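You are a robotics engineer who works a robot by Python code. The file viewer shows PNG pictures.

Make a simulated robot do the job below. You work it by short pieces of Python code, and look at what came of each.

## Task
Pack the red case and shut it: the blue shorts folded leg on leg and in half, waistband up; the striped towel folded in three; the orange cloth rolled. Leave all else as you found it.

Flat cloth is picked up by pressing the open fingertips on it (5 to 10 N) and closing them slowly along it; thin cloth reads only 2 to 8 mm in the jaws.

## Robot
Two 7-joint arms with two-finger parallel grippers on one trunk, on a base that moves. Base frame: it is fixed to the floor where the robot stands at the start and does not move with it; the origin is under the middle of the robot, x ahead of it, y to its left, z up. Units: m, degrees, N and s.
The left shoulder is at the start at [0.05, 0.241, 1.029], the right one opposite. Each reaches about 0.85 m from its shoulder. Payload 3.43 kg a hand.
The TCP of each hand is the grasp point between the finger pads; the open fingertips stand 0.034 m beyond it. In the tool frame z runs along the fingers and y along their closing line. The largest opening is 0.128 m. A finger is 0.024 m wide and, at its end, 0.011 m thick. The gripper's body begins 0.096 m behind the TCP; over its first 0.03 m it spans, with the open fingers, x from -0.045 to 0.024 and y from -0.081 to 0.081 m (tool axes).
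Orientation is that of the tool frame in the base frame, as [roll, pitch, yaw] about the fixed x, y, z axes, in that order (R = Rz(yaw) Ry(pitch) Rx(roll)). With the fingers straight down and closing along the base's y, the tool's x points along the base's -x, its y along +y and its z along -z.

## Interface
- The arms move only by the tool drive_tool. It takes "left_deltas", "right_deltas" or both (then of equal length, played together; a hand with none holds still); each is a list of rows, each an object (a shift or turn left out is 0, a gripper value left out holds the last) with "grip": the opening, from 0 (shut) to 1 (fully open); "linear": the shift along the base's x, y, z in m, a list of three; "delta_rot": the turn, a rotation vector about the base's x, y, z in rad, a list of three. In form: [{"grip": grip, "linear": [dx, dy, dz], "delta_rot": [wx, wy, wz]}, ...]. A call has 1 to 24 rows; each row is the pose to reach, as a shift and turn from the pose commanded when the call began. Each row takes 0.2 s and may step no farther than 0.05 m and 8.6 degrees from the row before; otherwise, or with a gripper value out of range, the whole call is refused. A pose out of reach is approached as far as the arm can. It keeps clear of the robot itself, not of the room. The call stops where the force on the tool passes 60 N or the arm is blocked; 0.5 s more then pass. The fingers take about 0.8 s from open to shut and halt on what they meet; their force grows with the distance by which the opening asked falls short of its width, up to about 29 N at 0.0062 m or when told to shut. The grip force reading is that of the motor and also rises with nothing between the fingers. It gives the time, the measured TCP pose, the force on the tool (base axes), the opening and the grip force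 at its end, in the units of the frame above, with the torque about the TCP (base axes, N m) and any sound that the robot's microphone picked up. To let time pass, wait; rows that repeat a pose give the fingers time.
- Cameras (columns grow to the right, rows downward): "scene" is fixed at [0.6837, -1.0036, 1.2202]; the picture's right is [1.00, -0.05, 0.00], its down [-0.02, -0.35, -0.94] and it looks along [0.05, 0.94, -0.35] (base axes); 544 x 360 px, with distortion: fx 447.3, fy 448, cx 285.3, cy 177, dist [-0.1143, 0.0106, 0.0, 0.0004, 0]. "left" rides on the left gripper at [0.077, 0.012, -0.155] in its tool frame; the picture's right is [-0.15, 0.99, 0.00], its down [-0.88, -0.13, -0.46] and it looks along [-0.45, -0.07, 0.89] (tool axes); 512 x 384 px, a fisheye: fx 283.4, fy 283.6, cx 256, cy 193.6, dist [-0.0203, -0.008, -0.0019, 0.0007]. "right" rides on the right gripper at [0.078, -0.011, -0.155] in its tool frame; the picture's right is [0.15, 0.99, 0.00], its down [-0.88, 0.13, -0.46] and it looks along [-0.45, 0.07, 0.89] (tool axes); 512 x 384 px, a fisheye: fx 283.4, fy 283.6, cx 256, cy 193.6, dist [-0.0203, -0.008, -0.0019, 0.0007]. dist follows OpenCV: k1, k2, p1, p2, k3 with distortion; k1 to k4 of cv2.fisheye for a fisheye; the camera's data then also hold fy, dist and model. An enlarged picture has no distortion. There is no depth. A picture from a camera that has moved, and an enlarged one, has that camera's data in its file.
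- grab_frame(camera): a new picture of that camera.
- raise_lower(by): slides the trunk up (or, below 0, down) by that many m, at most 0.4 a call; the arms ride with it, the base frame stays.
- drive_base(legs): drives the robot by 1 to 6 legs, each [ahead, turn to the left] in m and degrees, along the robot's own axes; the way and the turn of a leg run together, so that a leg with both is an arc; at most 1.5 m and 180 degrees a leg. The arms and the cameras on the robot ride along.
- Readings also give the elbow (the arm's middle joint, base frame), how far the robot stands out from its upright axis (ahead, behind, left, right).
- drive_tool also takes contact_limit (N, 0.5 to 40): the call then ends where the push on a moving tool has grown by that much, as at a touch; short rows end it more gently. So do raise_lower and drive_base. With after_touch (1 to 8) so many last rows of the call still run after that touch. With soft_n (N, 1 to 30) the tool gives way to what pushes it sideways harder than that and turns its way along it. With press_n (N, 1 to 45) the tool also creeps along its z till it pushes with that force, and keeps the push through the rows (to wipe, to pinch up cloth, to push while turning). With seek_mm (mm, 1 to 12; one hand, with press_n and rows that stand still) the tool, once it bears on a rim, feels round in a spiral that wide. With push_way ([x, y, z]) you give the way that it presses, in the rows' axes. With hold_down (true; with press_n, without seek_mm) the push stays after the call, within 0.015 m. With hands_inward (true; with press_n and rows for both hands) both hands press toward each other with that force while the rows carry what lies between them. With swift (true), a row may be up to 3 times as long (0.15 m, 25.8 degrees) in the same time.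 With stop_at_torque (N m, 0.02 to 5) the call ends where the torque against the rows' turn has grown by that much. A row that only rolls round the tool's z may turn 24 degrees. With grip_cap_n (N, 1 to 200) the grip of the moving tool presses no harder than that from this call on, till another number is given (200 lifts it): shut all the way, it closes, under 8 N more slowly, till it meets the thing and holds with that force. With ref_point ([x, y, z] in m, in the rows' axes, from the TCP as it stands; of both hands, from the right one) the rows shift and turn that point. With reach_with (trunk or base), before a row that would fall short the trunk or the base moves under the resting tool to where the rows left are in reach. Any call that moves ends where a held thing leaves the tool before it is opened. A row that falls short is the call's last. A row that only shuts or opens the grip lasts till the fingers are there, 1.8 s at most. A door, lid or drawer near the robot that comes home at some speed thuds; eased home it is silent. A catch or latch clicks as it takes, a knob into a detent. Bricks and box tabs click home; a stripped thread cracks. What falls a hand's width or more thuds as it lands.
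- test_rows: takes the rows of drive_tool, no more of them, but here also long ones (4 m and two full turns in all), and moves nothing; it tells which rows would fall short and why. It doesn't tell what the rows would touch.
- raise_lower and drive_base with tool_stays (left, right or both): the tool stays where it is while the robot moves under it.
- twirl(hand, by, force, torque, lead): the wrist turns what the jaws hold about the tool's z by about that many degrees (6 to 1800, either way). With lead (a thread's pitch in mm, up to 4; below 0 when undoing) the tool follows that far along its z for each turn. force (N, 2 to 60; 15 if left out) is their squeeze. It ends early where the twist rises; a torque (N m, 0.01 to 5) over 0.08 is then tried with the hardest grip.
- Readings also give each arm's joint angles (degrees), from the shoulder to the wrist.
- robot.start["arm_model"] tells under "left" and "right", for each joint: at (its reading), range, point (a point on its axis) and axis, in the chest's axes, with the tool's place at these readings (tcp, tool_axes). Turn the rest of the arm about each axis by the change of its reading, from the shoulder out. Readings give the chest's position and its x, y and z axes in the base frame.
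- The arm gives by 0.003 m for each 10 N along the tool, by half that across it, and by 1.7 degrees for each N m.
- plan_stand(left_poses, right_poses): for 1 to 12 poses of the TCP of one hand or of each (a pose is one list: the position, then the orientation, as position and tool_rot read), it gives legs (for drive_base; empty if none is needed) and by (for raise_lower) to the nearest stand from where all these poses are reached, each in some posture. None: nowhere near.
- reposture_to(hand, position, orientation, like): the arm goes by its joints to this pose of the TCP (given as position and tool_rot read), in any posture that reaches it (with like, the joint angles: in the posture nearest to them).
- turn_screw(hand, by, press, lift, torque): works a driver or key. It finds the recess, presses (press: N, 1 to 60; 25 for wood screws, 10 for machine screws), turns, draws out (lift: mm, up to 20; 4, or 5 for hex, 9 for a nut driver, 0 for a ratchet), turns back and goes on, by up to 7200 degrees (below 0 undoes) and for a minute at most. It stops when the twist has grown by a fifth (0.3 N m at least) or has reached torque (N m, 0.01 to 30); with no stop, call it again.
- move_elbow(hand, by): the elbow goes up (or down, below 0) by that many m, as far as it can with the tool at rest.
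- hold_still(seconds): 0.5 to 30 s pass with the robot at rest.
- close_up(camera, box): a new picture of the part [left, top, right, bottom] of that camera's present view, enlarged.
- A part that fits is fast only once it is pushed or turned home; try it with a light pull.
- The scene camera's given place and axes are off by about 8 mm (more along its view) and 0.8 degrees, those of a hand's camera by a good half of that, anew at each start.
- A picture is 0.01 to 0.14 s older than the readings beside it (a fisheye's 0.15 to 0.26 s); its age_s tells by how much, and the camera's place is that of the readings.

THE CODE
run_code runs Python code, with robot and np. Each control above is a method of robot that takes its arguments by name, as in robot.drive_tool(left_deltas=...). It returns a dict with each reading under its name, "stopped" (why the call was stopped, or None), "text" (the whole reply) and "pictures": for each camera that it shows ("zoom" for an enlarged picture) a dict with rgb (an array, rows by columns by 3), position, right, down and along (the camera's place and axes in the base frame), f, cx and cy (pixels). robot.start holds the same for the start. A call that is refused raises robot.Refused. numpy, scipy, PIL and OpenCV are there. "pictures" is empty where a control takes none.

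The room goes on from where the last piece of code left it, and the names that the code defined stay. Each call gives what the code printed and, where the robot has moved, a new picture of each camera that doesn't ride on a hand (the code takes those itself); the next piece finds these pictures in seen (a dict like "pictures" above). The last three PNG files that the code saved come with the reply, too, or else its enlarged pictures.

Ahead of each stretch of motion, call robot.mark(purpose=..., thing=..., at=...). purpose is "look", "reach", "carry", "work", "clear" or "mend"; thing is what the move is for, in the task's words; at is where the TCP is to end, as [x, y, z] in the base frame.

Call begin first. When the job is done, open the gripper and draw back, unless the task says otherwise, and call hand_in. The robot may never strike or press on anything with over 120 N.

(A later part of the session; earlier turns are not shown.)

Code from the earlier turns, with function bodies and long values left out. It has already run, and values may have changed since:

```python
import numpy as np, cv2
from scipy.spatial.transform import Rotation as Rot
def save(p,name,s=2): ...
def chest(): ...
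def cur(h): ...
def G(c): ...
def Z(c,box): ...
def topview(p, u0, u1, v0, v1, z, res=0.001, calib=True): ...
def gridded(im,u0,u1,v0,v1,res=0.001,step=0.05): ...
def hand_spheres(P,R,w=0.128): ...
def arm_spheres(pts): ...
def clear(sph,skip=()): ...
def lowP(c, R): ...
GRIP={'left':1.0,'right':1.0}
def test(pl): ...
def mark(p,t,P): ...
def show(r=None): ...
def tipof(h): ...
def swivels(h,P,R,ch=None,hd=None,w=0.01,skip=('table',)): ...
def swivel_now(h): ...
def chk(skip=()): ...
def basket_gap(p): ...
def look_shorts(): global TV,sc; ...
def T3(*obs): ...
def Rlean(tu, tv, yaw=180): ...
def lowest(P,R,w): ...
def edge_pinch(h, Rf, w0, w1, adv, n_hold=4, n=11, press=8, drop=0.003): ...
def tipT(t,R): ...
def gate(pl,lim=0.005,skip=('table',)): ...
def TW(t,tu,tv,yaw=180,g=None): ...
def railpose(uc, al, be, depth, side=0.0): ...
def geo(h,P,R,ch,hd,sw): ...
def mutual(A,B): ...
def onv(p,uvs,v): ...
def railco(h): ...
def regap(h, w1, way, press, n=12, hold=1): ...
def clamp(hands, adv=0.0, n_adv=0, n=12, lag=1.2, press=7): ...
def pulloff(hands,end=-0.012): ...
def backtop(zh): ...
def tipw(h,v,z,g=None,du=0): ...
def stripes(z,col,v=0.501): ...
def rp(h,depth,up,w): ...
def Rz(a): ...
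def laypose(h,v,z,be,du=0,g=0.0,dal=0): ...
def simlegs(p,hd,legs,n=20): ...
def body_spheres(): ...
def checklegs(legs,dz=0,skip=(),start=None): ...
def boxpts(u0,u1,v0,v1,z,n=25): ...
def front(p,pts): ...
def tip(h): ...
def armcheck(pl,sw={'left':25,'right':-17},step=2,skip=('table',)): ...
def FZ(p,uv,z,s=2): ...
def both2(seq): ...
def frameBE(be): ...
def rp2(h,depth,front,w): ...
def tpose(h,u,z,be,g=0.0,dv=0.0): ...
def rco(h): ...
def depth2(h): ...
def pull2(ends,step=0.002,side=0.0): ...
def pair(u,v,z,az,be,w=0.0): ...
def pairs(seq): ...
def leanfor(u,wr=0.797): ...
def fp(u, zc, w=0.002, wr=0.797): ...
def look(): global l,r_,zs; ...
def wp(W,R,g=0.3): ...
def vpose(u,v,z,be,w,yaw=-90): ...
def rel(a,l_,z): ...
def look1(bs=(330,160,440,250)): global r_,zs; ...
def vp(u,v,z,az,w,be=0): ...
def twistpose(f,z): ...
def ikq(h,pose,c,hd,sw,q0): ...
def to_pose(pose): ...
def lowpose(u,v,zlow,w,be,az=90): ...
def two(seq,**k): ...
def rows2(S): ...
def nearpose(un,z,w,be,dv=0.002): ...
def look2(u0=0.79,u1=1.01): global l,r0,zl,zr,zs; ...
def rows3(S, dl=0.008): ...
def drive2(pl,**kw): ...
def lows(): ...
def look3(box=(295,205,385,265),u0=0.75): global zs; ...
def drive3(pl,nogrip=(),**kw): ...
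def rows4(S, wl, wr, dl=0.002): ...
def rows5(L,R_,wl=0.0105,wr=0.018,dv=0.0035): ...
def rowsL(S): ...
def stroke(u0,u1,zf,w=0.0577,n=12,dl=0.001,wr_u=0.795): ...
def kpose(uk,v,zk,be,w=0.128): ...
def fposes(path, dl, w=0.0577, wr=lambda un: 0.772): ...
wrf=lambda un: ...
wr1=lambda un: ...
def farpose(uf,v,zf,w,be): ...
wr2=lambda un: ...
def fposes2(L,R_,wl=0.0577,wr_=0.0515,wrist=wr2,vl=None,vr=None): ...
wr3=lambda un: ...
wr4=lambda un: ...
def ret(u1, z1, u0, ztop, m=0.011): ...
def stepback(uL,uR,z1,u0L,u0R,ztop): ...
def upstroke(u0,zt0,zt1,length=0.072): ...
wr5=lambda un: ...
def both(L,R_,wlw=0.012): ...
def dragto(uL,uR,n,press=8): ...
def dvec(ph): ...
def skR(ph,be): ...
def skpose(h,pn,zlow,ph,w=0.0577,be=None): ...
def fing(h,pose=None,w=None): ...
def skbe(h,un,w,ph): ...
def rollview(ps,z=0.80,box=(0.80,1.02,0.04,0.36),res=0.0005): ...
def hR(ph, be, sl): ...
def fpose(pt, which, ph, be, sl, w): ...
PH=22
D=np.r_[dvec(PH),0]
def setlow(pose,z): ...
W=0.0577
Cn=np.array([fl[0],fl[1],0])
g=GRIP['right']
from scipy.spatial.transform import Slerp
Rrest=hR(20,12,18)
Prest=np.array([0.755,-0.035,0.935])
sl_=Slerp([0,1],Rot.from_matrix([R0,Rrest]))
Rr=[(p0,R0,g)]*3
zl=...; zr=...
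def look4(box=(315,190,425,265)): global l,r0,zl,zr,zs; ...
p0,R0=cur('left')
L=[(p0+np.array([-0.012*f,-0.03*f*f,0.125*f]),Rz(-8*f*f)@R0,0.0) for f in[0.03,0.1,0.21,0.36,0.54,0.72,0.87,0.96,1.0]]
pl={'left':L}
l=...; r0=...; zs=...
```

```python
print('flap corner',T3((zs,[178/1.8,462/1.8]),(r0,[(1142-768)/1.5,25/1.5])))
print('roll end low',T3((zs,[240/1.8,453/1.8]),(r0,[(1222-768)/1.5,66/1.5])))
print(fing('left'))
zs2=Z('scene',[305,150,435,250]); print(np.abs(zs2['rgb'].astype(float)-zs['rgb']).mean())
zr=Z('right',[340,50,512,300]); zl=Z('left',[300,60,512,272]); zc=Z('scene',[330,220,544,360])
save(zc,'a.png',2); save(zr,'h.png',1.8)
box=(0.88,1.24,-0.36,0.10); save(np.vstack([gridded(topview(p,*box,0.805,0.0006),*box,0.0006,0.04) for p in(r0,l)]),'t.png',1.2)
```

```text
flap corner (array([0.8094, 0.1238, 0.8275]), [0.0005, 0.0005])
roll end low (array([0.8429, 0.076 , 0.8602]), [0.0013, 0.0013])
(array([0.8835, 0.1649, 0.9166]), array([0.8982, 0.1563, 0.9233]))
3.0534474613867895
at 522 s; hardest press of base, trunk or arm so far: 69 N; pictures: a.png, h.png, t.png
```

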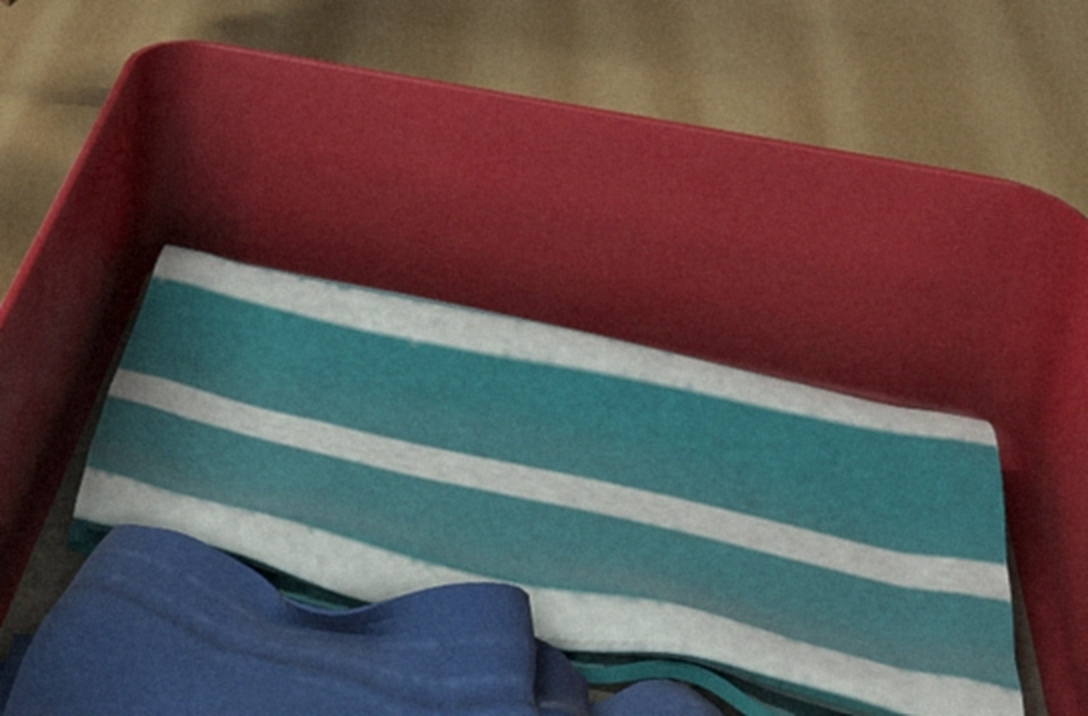

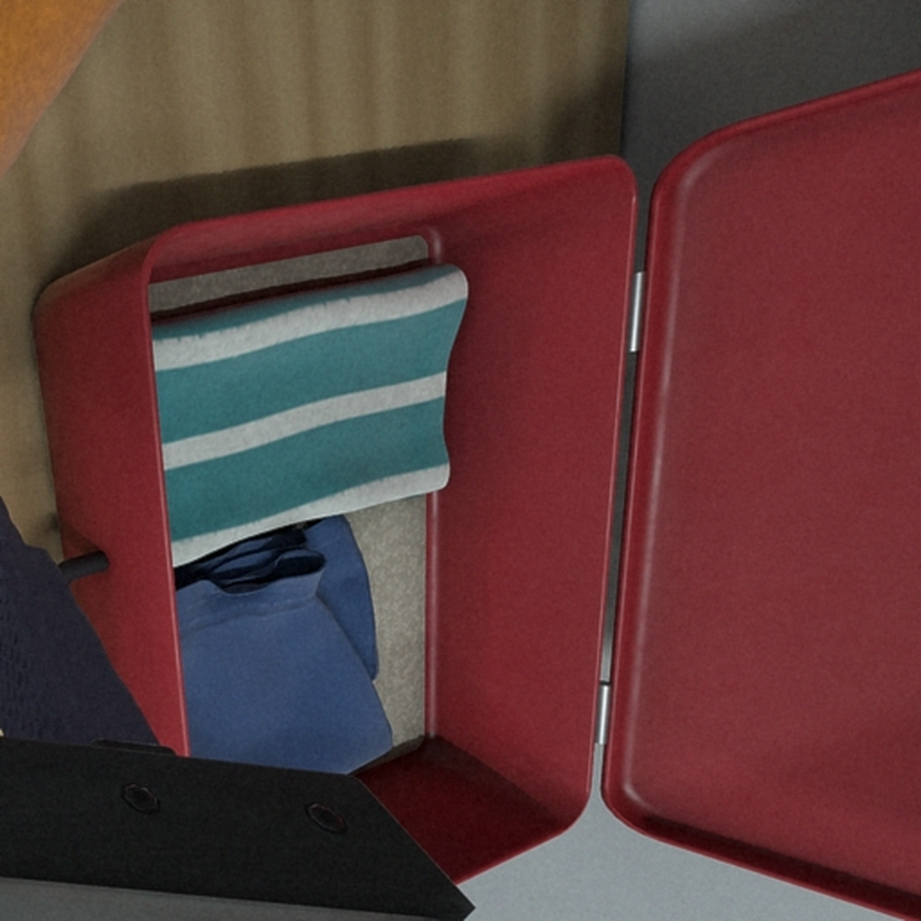

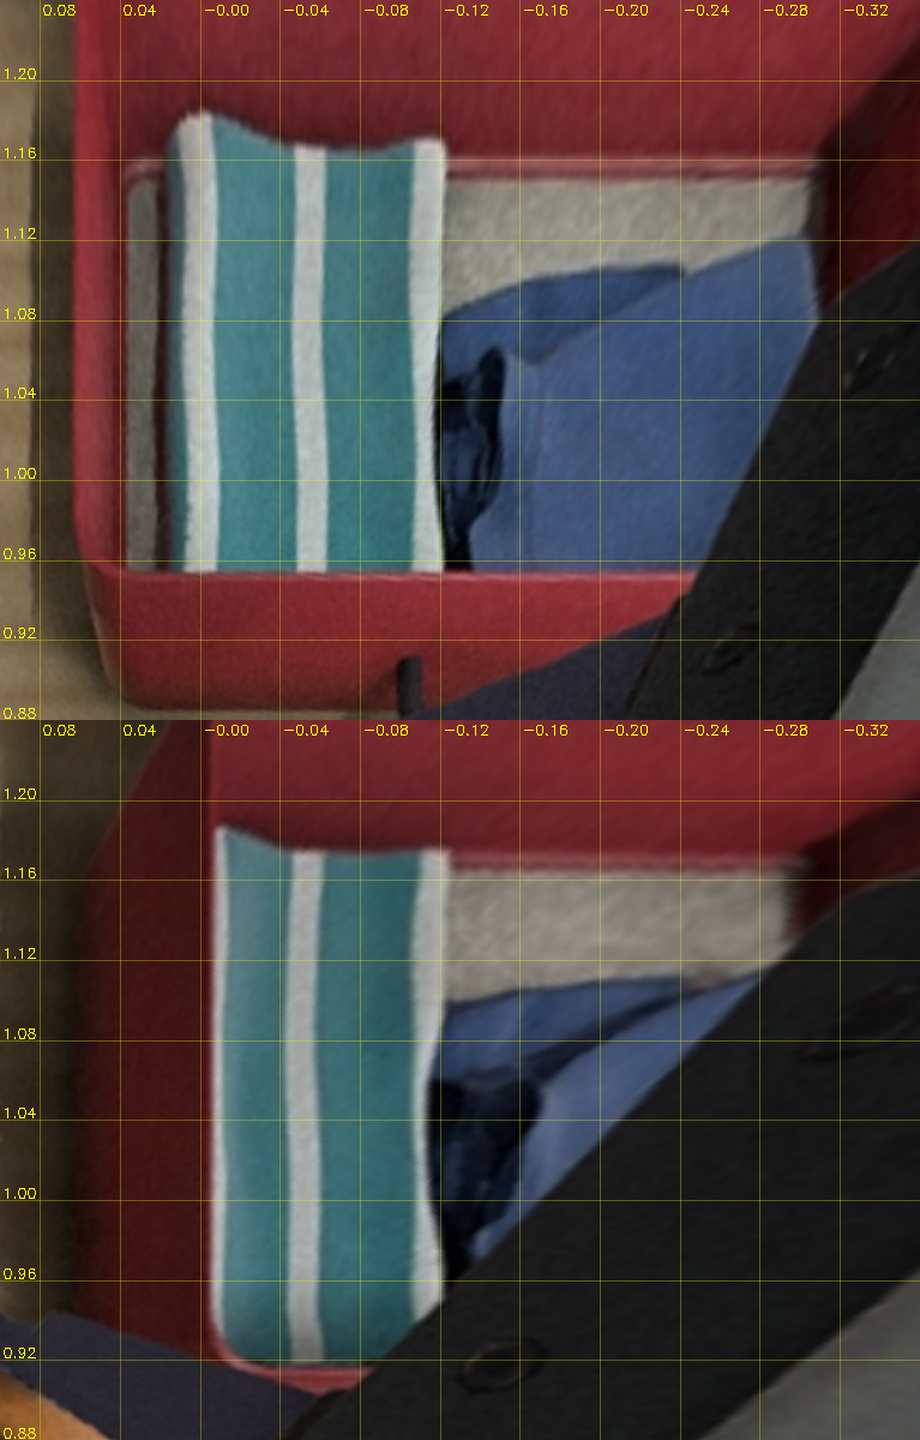

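```python
print(onv(zs,[[472/1.8,416/1.8]],0.23),onv(zs,[[472/1.8,416/1.8]],0.26))
P=cur('left')[0]; mark('carry','orange cloth',P+[0,0,0.085])
r=robot.raise_lower(by=0.085); show(r); chk(('table',))
c,hd=chest(); P,R=cur('left')
for a in(7,-5,-15,-25,-35):
    g_=geo('left',P,R,c,a,17); print(a,np.round(g_[:3],2),clear(arm_spheres(g_[3]))[:1])
checklegs([[0,-42]])
```

```text
[[0.88   0.23   0.8077]] [[0.8748 0.26   0.7931]]
NOTE: None ['hardest press of base, trunk or arm so far: 69 N']
t 523.7 chest [0.194 0.058 1.156] hd 7.3
  l [0.8776 0.1615 1.0352] z [ 0.39 -0.04 -0.92] x [0.45 0.88 0.15] F [-1.8  3.7  1.1] w 0.0183 gf 4.7 elb [0.515 0.301 1.227] q [ 104   -4 -104   34  -79   72   92]
  r [ 0.7554 -0.0346  1.0189] z [ 0.29  0.23 -0.93] x [0.26 0.92 0.3 ] F [0.1 2.7 2.1] w 0.0585 gf 0.1 elb [ 0.529 -0.343  1.216] q [105  44 -95  98 -88  74  -9]
   left swivel,d (19, 0.596) [(0.151, 'rail', 'upper'), (0.155, 'brk1', 'upper'), (0.16, 'cleft', 'finger')]
   right swivel,d (5, 0.429) [(0.158, 'cfront', 'finger'), (0.176, 'cleft', 'finger'), (0.271, 'shelf', 'body')]
7 [ 0.59 -6.38 73.35] [(0.15, 'rail', 'upper')]
-5 [ 0.54 18.22 72.12] [(0.121, 'rail', 'upper')]
-15 [ 0.5  35.48 71.88] [(0.108, 'rail', 'upper')]
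-25 [ 0.46 51.24 71.64] [(0.105, 'rail', 'upper')]
-35 [ 0.43 64.04 71.13] [(0.106, 'rail', 'upper')]
end [0.194 0.058] -34.7 basket 0.2924 table corner 0.733 {'cfront': (0.126, 'lfinger', -1), 'cleft': (0.124, 'lfinger', -1)}
at 524 s; hardest press of base, trunk or arm so far: 69 N; pictures: scene
```

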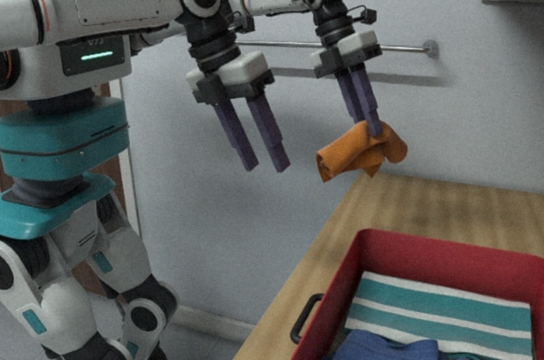

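```python
mark('carry','orange cloth',cur('left')[0])
r=robot.drive_base(legs=[[0,-42]],tool_stays='left'); show(r); chk(('table',))
l=G('left'); save(l,'h.png',1.5)
zs=Z('scene',[295,100,435,210]); save(zs,'a.png',1.8)
```

```text
NOTE: None ['hardest press of base, trunk or arm so far: 69 N']
t 530.8 chest [0.194 0.059 1.156] hd -34.2
  l [0.8763 0.1665 1.037 ] z [ 0.39 -0.05 -0.92] x [0.45 0.88 0.14] F [ 1.4  3.  -0.4] w 0.0183 gf 5.1 elb [0.61  0.419 1.214] q [ 127   73 -117   98  -96   82  120]
  r [ 0.5512 -0.3838  1.0201] z [ 0.37 -0.03 -0.93] x [0.81 0.5  0.31] F [2.2 0.3 2.4] w 0.0585 gf 0.1 elb [ 0.177 -0.464  1.215] q [105  44 -95  99 -88  74  -8]
   left swivel,d (2, 0.429) [(0.06, 'rail', 'upper'), (0.118, 'wall', 'upper'), (0.165, 'cleft', 'finger')]
   right swivel,d (4, 0.428) [(0.335, 'cright', 'finger'), (0.341, 'cfront', 'finger'), (0.474, 'cleatR', 'cam')]
at 532 s; hardest press of base, trunk or arm so far: 69 N; pictures: scene, h.png, a.png
```

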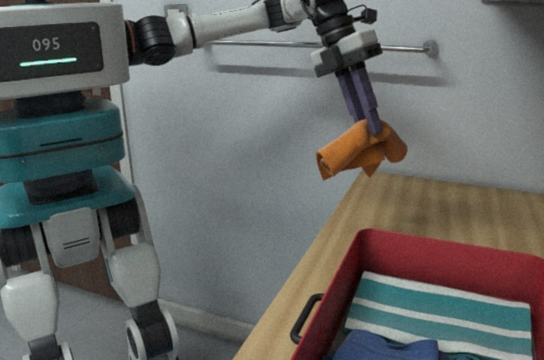

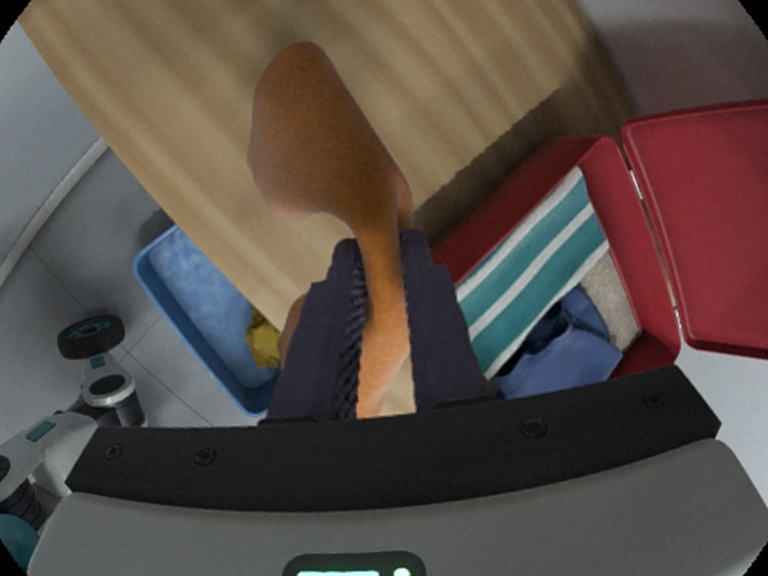

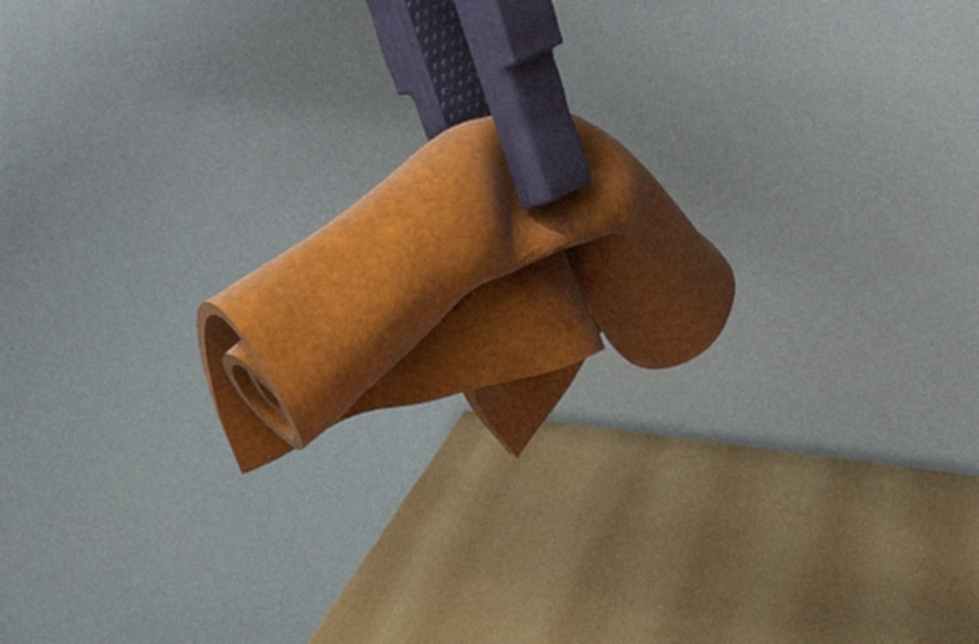

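```python
c,hd=chest()
n0,f0=fing('left'); t0=(n0+f0)/2; t1=np.array([0.984,-0.059,1.005])
L=[]; N=15
for i in range(1,N+1):
    x=i/N; f=0.35*x+0.65*(3*x*x-2*x**3)
    t=t0+(t1-t0)*f+[0,0,0.008*np.sin(np.pi*f)]
    P,R,_=fpose(t,0,30+60*f,21.3-9.3*f,9+8*f,0.018); L.append((P,R,0.0))
pl={'left':L}; armcheck(pl,{'left':10})
print(np.degrees(Rot.from_matrix(L[0][1]@cur('left')[1].T).magnitude()),np.linalg.norm(L[0][0]-cur('left')[0]))
if gate(pl):
    mark('carry','orange cloth',L[-1][0]); r=drive3(pl); chk(('table',))
    l=G('left'); save(l,'h.png',1.5)
    zs=Z('scene',[320,95,500,245]); save(zs,'a.png',1.8)
```

```text
left d 0.433 0.592 q2min 24.0 q6max 76.0 {}
1.8850682173718472 0.0076976192042662
NOTE: None ["left joints allow a turn about the tool's z of: [210.0, -130.0]", 'hardest press of base, trunk or arm so far: 69 N']
t 535.2 chest [0.194 0.058 1.156] hd -34.2
  l [ 0.9734 -0.0523  1.0368] z [ 0.29 -0.2  -0.94] x [0.96 0.06 0.29] F [0.4 3.2 0.6] w 0.0168 gf 5.0 elb [0.67  0.18  1.225] q [ 105   28 -107   37  -77   75   44]
  r [ 0.5512 -0.384   1.0201] z [ 0.37 -0.03 -0.93] x [0.81 0.5  0.31] F [1.3 1.2 2.5] w 0.0585 gf 0.0 elb [ 0.177 -0.464  1.215] q [105  44 -95  99 -88  74  -8]
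{'left': array([ 0.9718, -0.0428,  0.9979]), 'right': array([ 0.5365, -0.3579,  0.9769])}
   left swivel,d (13, 0.592) [(0.053, 'shelf', 'cam'), (0.143, 'cfront', 'finger'), (0.152, 'cleft', 'finger')]
   right swivel,d (4, 0.428) [(0.335, 'cright', 'finger'), (0.341, 'cfront', 'finger'), (0.474, 'cleatR', 'cam')]
at 536 s; hardest press of base, trunk or arm so far: 69 N; pictures: scene, h.png, a.png
```

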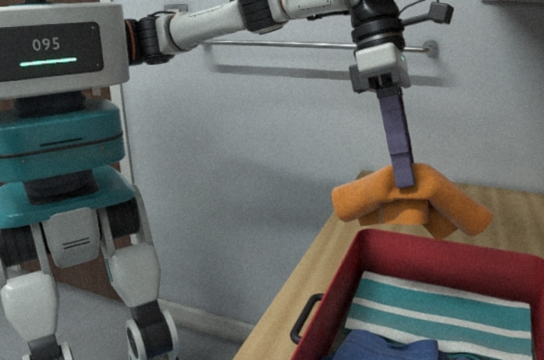

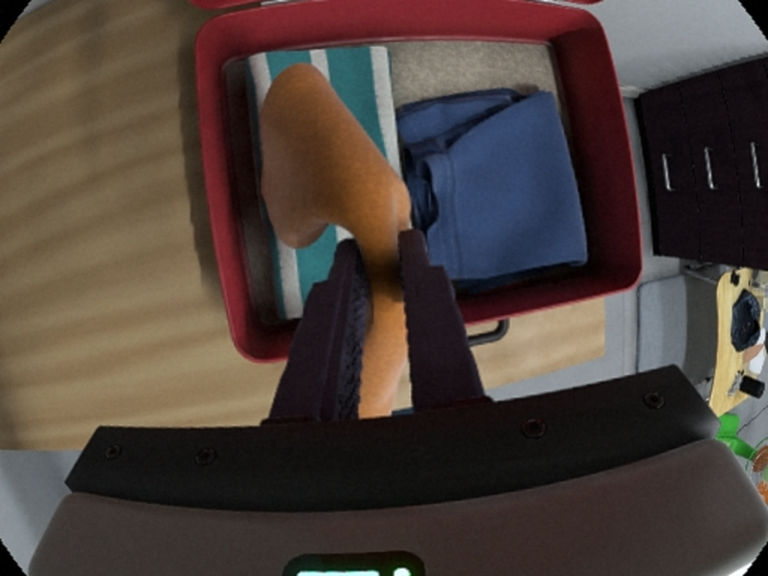

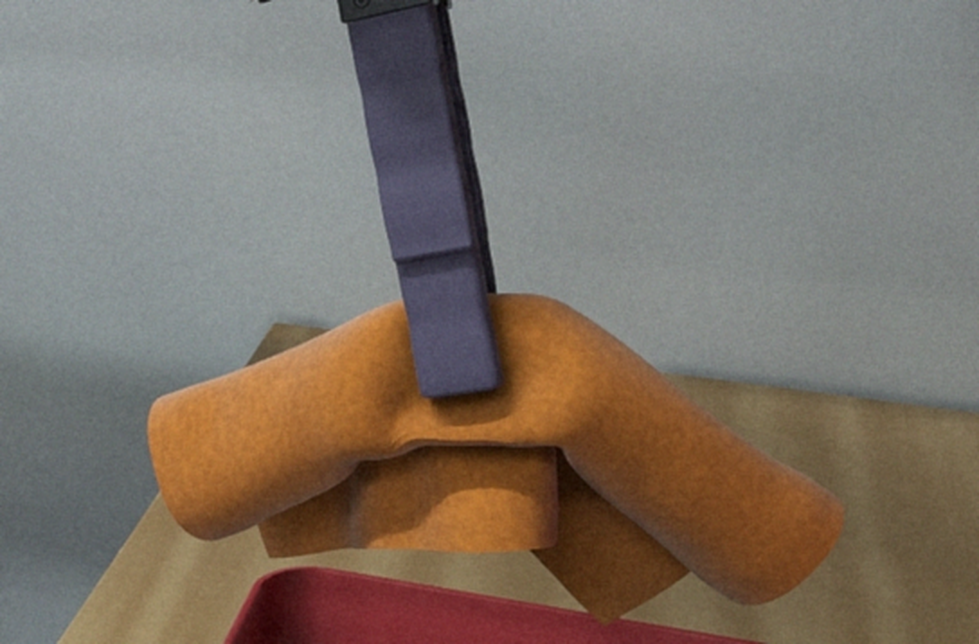

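```python
c,hd=chest(); P,R=cur('left')
for a in(-45,-58):
    g_=geo('left',P,R,c,a,10); print(a,np.round(g_[:3],2),clear(arm_spheres(g_[3]))[:1])
mark('carry','orange cloth',P)
r=robot.drive_base(legs=[[0,-24]],tool_stays='left'); show(r); chk(('table',))
l=G('left'); zl=Z('left',[110,0,370,290]); save(zl,'h.png',1.8)
zs=Z('scene',[320,140,510,260]); save(zs,'a.png',1.8); print(fing('left'))
```

```text
-45 [ 0.55 47.49 75.07] [(0.094, 'shelf', 'fore')]
-58 [ 0.51 68.59 74.24] [(0.094, 'shelf', 'fore')]
NOTE: None ['hardest press of base, trunk or arm so far: 69 N']
t 540.0 chest [0.194 0.059 1.156] hd -58.4
  l [ 0.9735 -0.0553  1.0366] z [ 0.29 -0.2  -0.94] x [0.96 0.05 0.28] F [ 2.7  2.4 -0.2] w 0.0168 gf 5.4 elb [0.722 0.222 1.201] q [ 122   75 -112   73  -92   82   57]
  r [ 0.3382 -0.4916  1.0205] z [ 0.33 -0.18 -0.93] x [0.94 0.13 0.31] F [1.6 0.5 3.2] w 0.0585 gf 0.1 elb [-0.037 -0.411  1.213] q [104  44 -94  99 -88  74  -8]
   left swivel,d (-2, 0.514) [(0.052, 'shelf', 'cam'), (0.143, 'cfront', 'finger'), (0.154, 'cleft', 'finger')]
   right swivel,d (4, 0.427) [(0.56, 'cright', 'finger'), (0.565, 'cfront', 'finger'), (0.619, 'rail', 'upper')]
(array([ 0.9833, -0.0702,  1.0064]), array([ 0.9834, -0.0538,  1.003 ]))
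at 541 s; hardest press of base, trunk or arm so far: 69 N; pictures: scene, h.png, a.png
```

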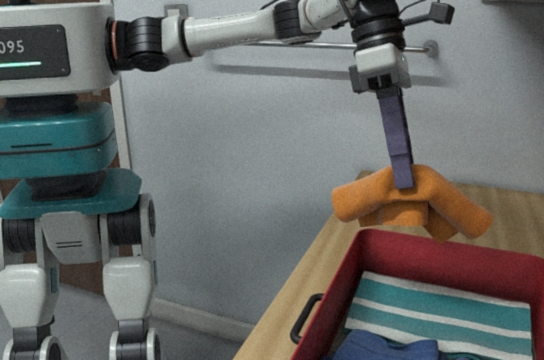

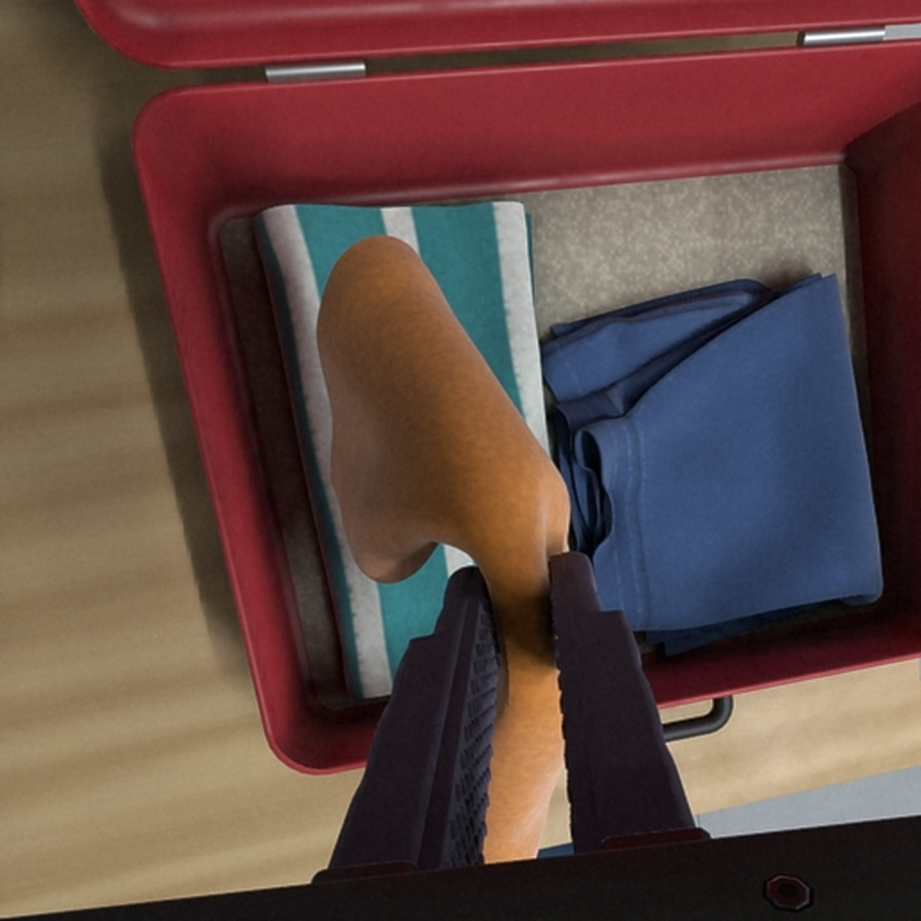

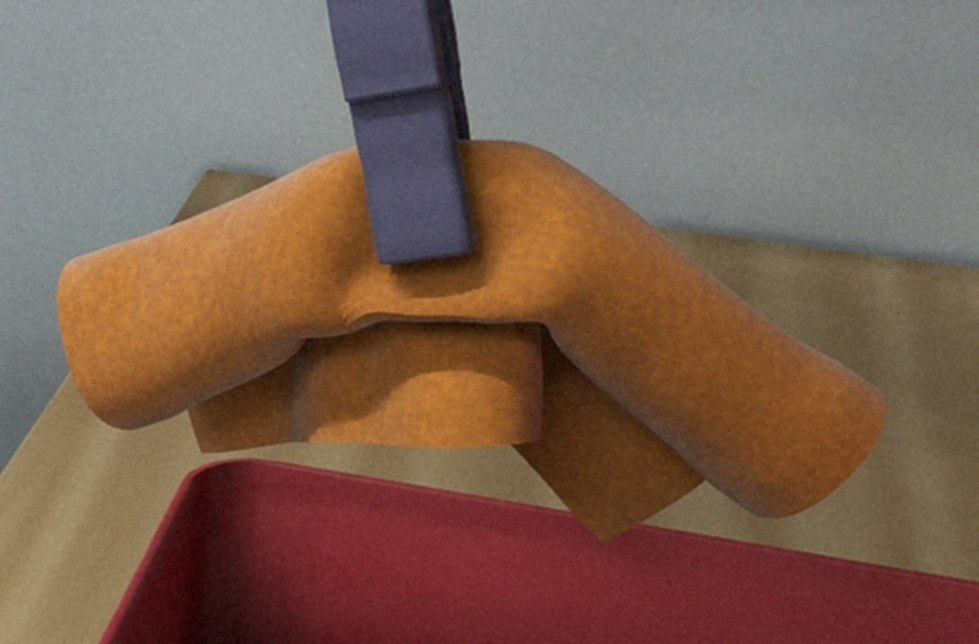

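```python
print('far end top',T3((zs,[880/1.8,395/1.8]),(zl,[385/1.8,238/1.8])))
for v in(-0.06,-0.04,-0.02,0.0,0.02):
    print(v,onv(zs,np.array([[62,268],[130,428],[200,451],[607,541],[780,517],[420,445],[420,320],[500,141]])/1.8,v).round(3).tolist())
zc=Z('scene',[330,220,544,360])
print('towel back-left',T3((zc,[992/2,422/2]),(zl,[275/1.8,207/1.8])))
print('towel front-left',T3((zc,[163/2,246/2]),(zl,[360/1.8,697/1.8])))
box=(0.88,1.24,-0.36,0.10); save(np.vstack([gridded(topview(l,*box,z,0.0006),*box,0.0006,0.04) for z in(0.873,0.80)]),'t.png',1.2)
```

```text
far end top (array([ 1.0946, -0.0438,  0.9705]), [0.0018, 0.0018])
-0.06 [[0.877, -0.06, 0.979], [0.899, -0.06, 0.932], [0.92, -0.06, 0.928], [1.032, -0.06, 0.922], [1.073, -0.06, 0.938], [0.98, -0.06, 0.942], [0.977, -0.06, 0.979], [0.992, -0.06, 1.032]]
-0.04 [[0.871, -0.04, 0.97], [0.894, -0.04, 0.921], [0.916, -0.04, 0.918], [1.032, -0.04, 0.912], [1.075, -0.04, 0.928], [0.979, -0.04, 0.932], [0.975, -0.04, 0.97], [0.991, -0.04, 1.025]]
-0.02 [[0.866, -0.02, 0.961], [0.89, -0.02, 0.911], [0.912, -0.02, 0.907], [1.032, -0.02, 0.901], [1.076, -0.02, 0.918], [0.977, -0.02, 0.922], [0.973, -0.02, 0.962], [0.99, -0.02, 1.019]]
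0.0 [[0.861, 0.0, 0.953], [0.885, 0.0, 0.901], [0.908, 0.0, 0.897], [1.032, 0.0, 0.89], [1.078, 0.0, 0.908], [0.975, -0.0, 0.912], [0.971, 0.0, 0.953], [0.988, 0.0, 1.012]]
0.02 [[0.855, 0.02, 0.944], [0.881, 0.02, 0.89], [0.905, 0.02, 0.886], [1.033, 0.02, 0.88], [1.08, 0.02, 0.898], [0.974, 0.02, 0.902], [0.97, 0.02, 0.944], [0.987, 0.02, 1.005]]
towel back-left (array([1.1774, 0.0021, 0.8141]), [0.0017, 0.0017])
towel front-left (array([0.9213, 0.0113, 0.8085]), [0.003, 0.003])
at 541 s; hardest press of base, trunk or arm so far: 69 N; pictures: t.png
```

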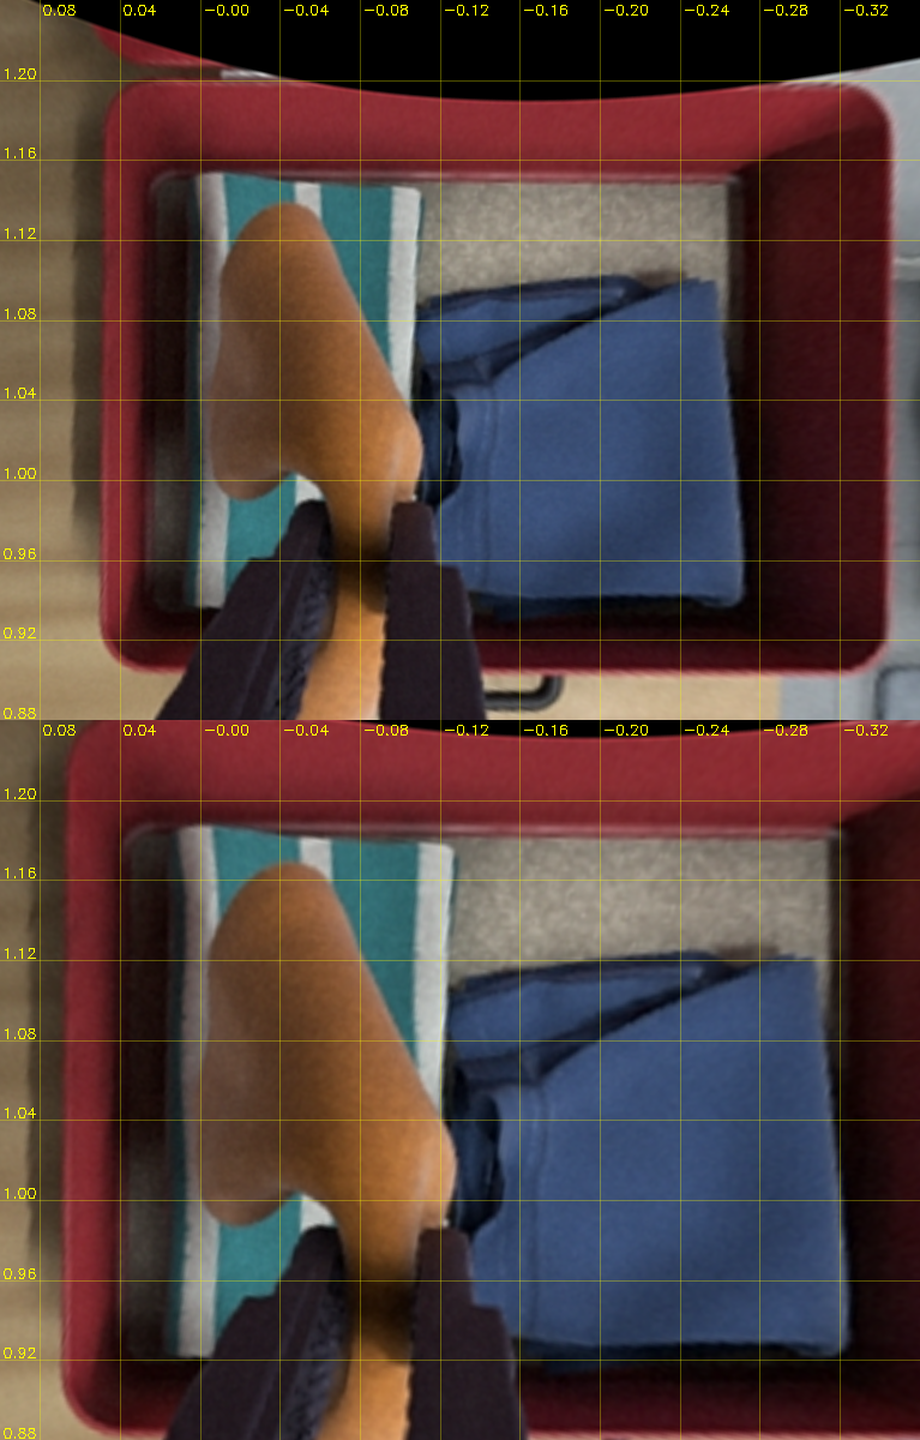

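```python
def tp(u,v,z,be,sl=17,w=0.017,g=0.0):
    P,R,_=fpose([u,v,z],0,90,be,sl,w); return (P,R,g)
K=[(0.988,-0.065,1.002,12),(1.0,-0.072,0.993,11.5),(1.016,-0.081,0.978,11),(1.032,-0.091,0.960,10),(1.043,-0.098,0.941,9),(1.047,-0.098,0.925,8),
   (1.047,-0.090,0.914,7),(1.047,-0.078,0.906,6),(1.047,-0.065,0.899,5),(1.047,-0.052,0.893,4),(1.047,-0.040,0.887,3),(1.047,-0.029,0.881,2),(1.047,-0.020,0.874,0)]
L=[tp(*k) for k in K]; pl={'left':L}; armcheck(pl,{'left':5})
if gate(pl):
    mark('carry','orange cloth',L[-1][0]); r=drive3(pl); chk(('table',))
    l=G('left'); zl=Z('left',[110,0,370,290]); save(zl,'h.png',1.8)
    zs=Z('scene',[335,205,544,345]); save(zs,'a.png',1.8)
```

```text
left d 0.517 0.579 q2min 57.0 q6max 77.0 {}
NOTE: None ["left joints allow a turn about the tool's z of: [210.0, -120.0]", 'hardest press of base, trunk or arm so far: 69 N']
t 543.9 chest [0.194 0.059 1.156] hd -58.4
  l [ 1.0369 -0.0197  0.9068] z [ 0.29  0.   -0.96] x [0.96 0.   0.29] F [3.3 1.4 0.6] w 0.0168 gf 4.8 elb [0.735 0.165 1.175] q [ 101   66 -115   52  -89   69   45]
  r [ 0.3382 -0.4916  1.0204] z [ 0.33 -0.18 -0.93] x [0.94 0.13 0.31] F [1.8 0.7 2.6] w 0.0585 gf 0.0 elb [-0.037 -0.411  1.213] q [104  44 -94  99 -88  74  -8]
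{'left': array([ 1.0353, -0.0113,  0.8708]), 'right': array([ 0.3355, -0.4619,  0.9771])}
   left swivel,d (16, 0.567) [(0.045, 'cleft', 'finger'), (0.113, 'shelf', 'fore'), (0.118, 'cfront', 'finger')]
   right swivel,d (4, 0.427) [(0.56, 'cright', 'finger'), (0.565, 'cfront', 'finger'), (0.618, 'rail', 'upper')]
at 544 s; hardest press of base, trunk or arm so far: 69 N; pictures: scene, h.png, a.png
```

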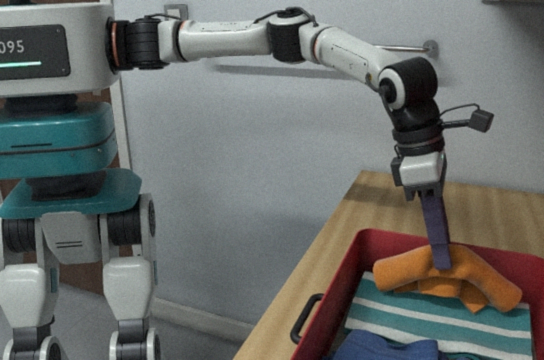

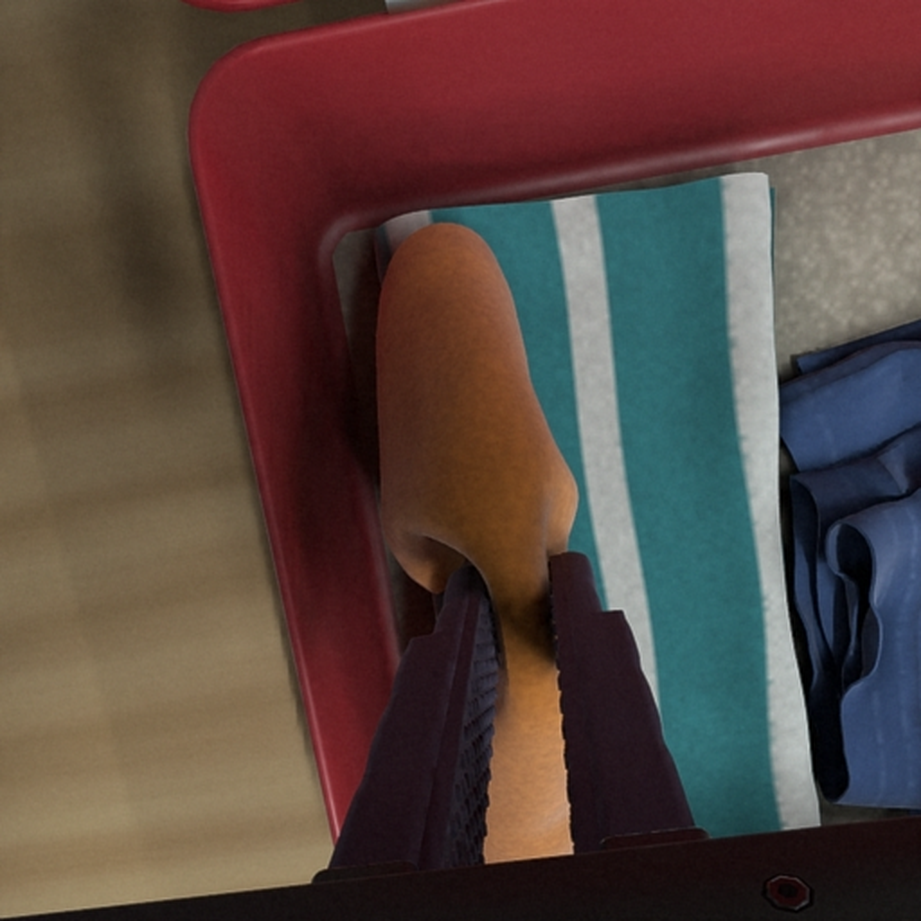

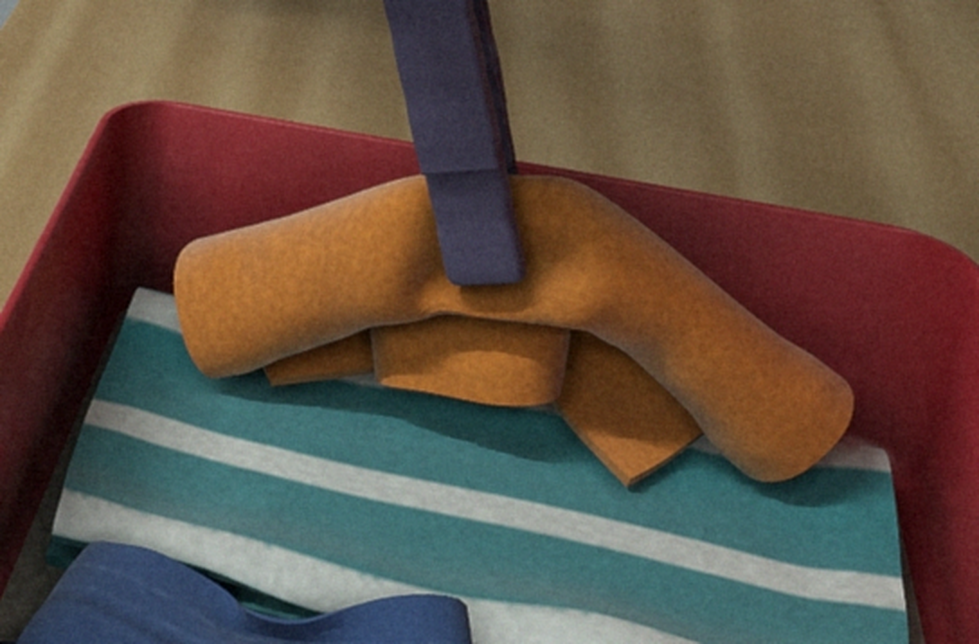

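```python
K=[(1.047,-0.016,0.868,-1),(1.047,-0.012,0.860,-3),(1.047,-0.008,0.852,-5),(1.047,-0.005,0.845,-7),(1.047,-0.003,0.840,-8)]
L=[tp(*k,sl=s) for k,s in zip(K,[17,16.5,16,15.5,15])]; pl={'left':L}; armcheck(pl,{'left':10})
if gate(pl):
    mark('carry','orange cloth',L[-1][0]); r=drive3(pl)
    l=G('left'); zl=Z('left',[110,0,370,290]); save(zl,'h.png',1.8)
    zs=Z('scene',[335,205,544,345]); save(zs,'a.png',1.8)
```

```text
left d 0.567 0.584 q2min 57.0 q6max 74.0 {}
NOTE: None ["left joints allow a turn about the tool's z of: [210.0, -130.0]", 'hardest press of base, trunk or arm so far: 69 N']
t 545.5 chest [0.194 0.058 1.156] hd -58.4
  l [ 1.0385 -0.0084  0.8718] z [ 0.26  0.13 -0.96] x [ 0.97 -0.04  0.25] F [1.5 1.8 1.4] w 0.0168 gf 4.7 elb [0.735 0.127 1.16 ] q [  94   59 -116   42  -87   70   42]
  r [ 0.3382 -0.4917  1.0203] z [ 0.33 -0.18 -0.93] x [0.94 0.13 0.31] F [2.7 0.4 2.9] w 0.0585 gf 0.0 elb [-0.036 -0.412  1.213] q [104  44 -94  99 -88  74  -8]
{'left': array([ 1.0356, -0.0206,  0.8338]), 'right': array([ 0.3356, -0.462 ,  0.977 ])}
at 545 s; hardest press of base, trunk or arm so far: 69 N; pictures: scene, h.png, a.png
```

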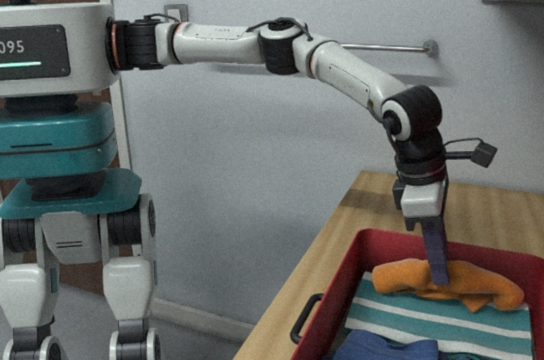

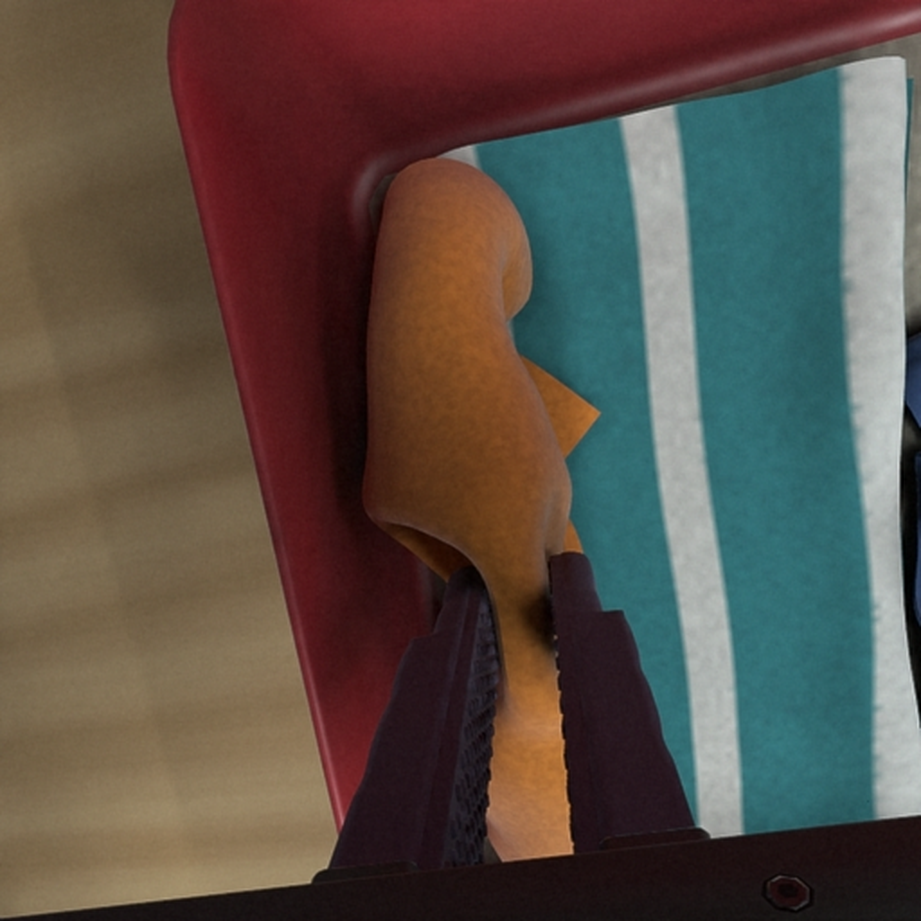

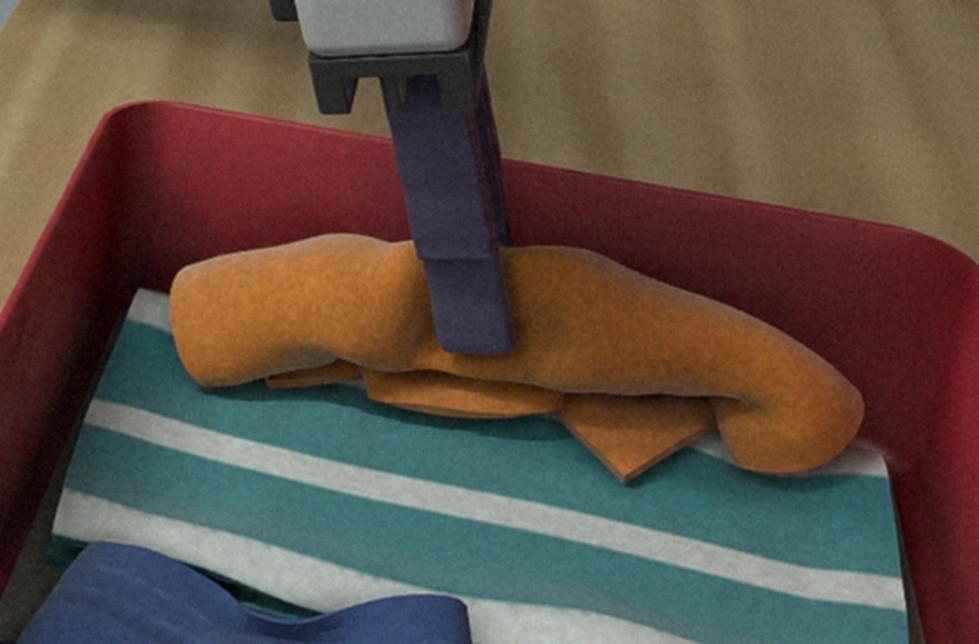

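```python
K=[(1.044,-0.001,0.836,-10,15,0),(1.040,0.002,0.832,-13,14,0),(1.036,0.005,0.828,-16,13,0),(1.034,0.007,0.826,-18,13,0)]
L=[tp(u,v,z,be,sl=s) for u,v,z,be,s,g in K]; pl={'left':L}; armcheck(pl,{'left':10})
if gate(pl):
    mark('carry','orange cloth',L[-1][0]); r=drive3(pl)
    l=G('left'); zl=Z('left',[110,0,370,290]); save(zl,'h.png',1.8)
    zs=Z('scene',[335,205,544,345]); save(zs,'a.png',1.8)
```

```text
left d 0.584 0.594 q2min 50.0 q6max 80.0 {}
NOTE: None ["left joints allow a turn about the tool's z of: [210.0, -130.0]", 'hardest press of base, trunk or arm so far: 69 N']
t 546.7 chest [0.194 0.059 1.156] hd -58.4
  l [ 1.0264 -0.003   0.8581] z [ 0.23  0.3  -0.93] x [ 0.97 -0.07  0.22] F [2.3 0.9 2.9] w 0.0168 gf 4.7 elb [0.732 0.093 1.149] q [  91   52 -119   36  -89   76   42]
  r [ 0.3382 -0.4916  1.0204] z [ 0.33 -0.18 -0.93] x [0.94 0.13 0.31] F [3.  0.7 4.2] w 0.0585 gf 0.1 elb [-0.037 -0.411  1.213] q [104  44 -94  99 -88  74  -8]
{'left': array([ 1.0224, -0.0086,  0.8187]), 'right': array([ 0.3355, -0.4619,  0.9771])}
at 547 s; hardest press of base, trunk or arm so far: 69 N; pictures: scene, h.png, a.png
```

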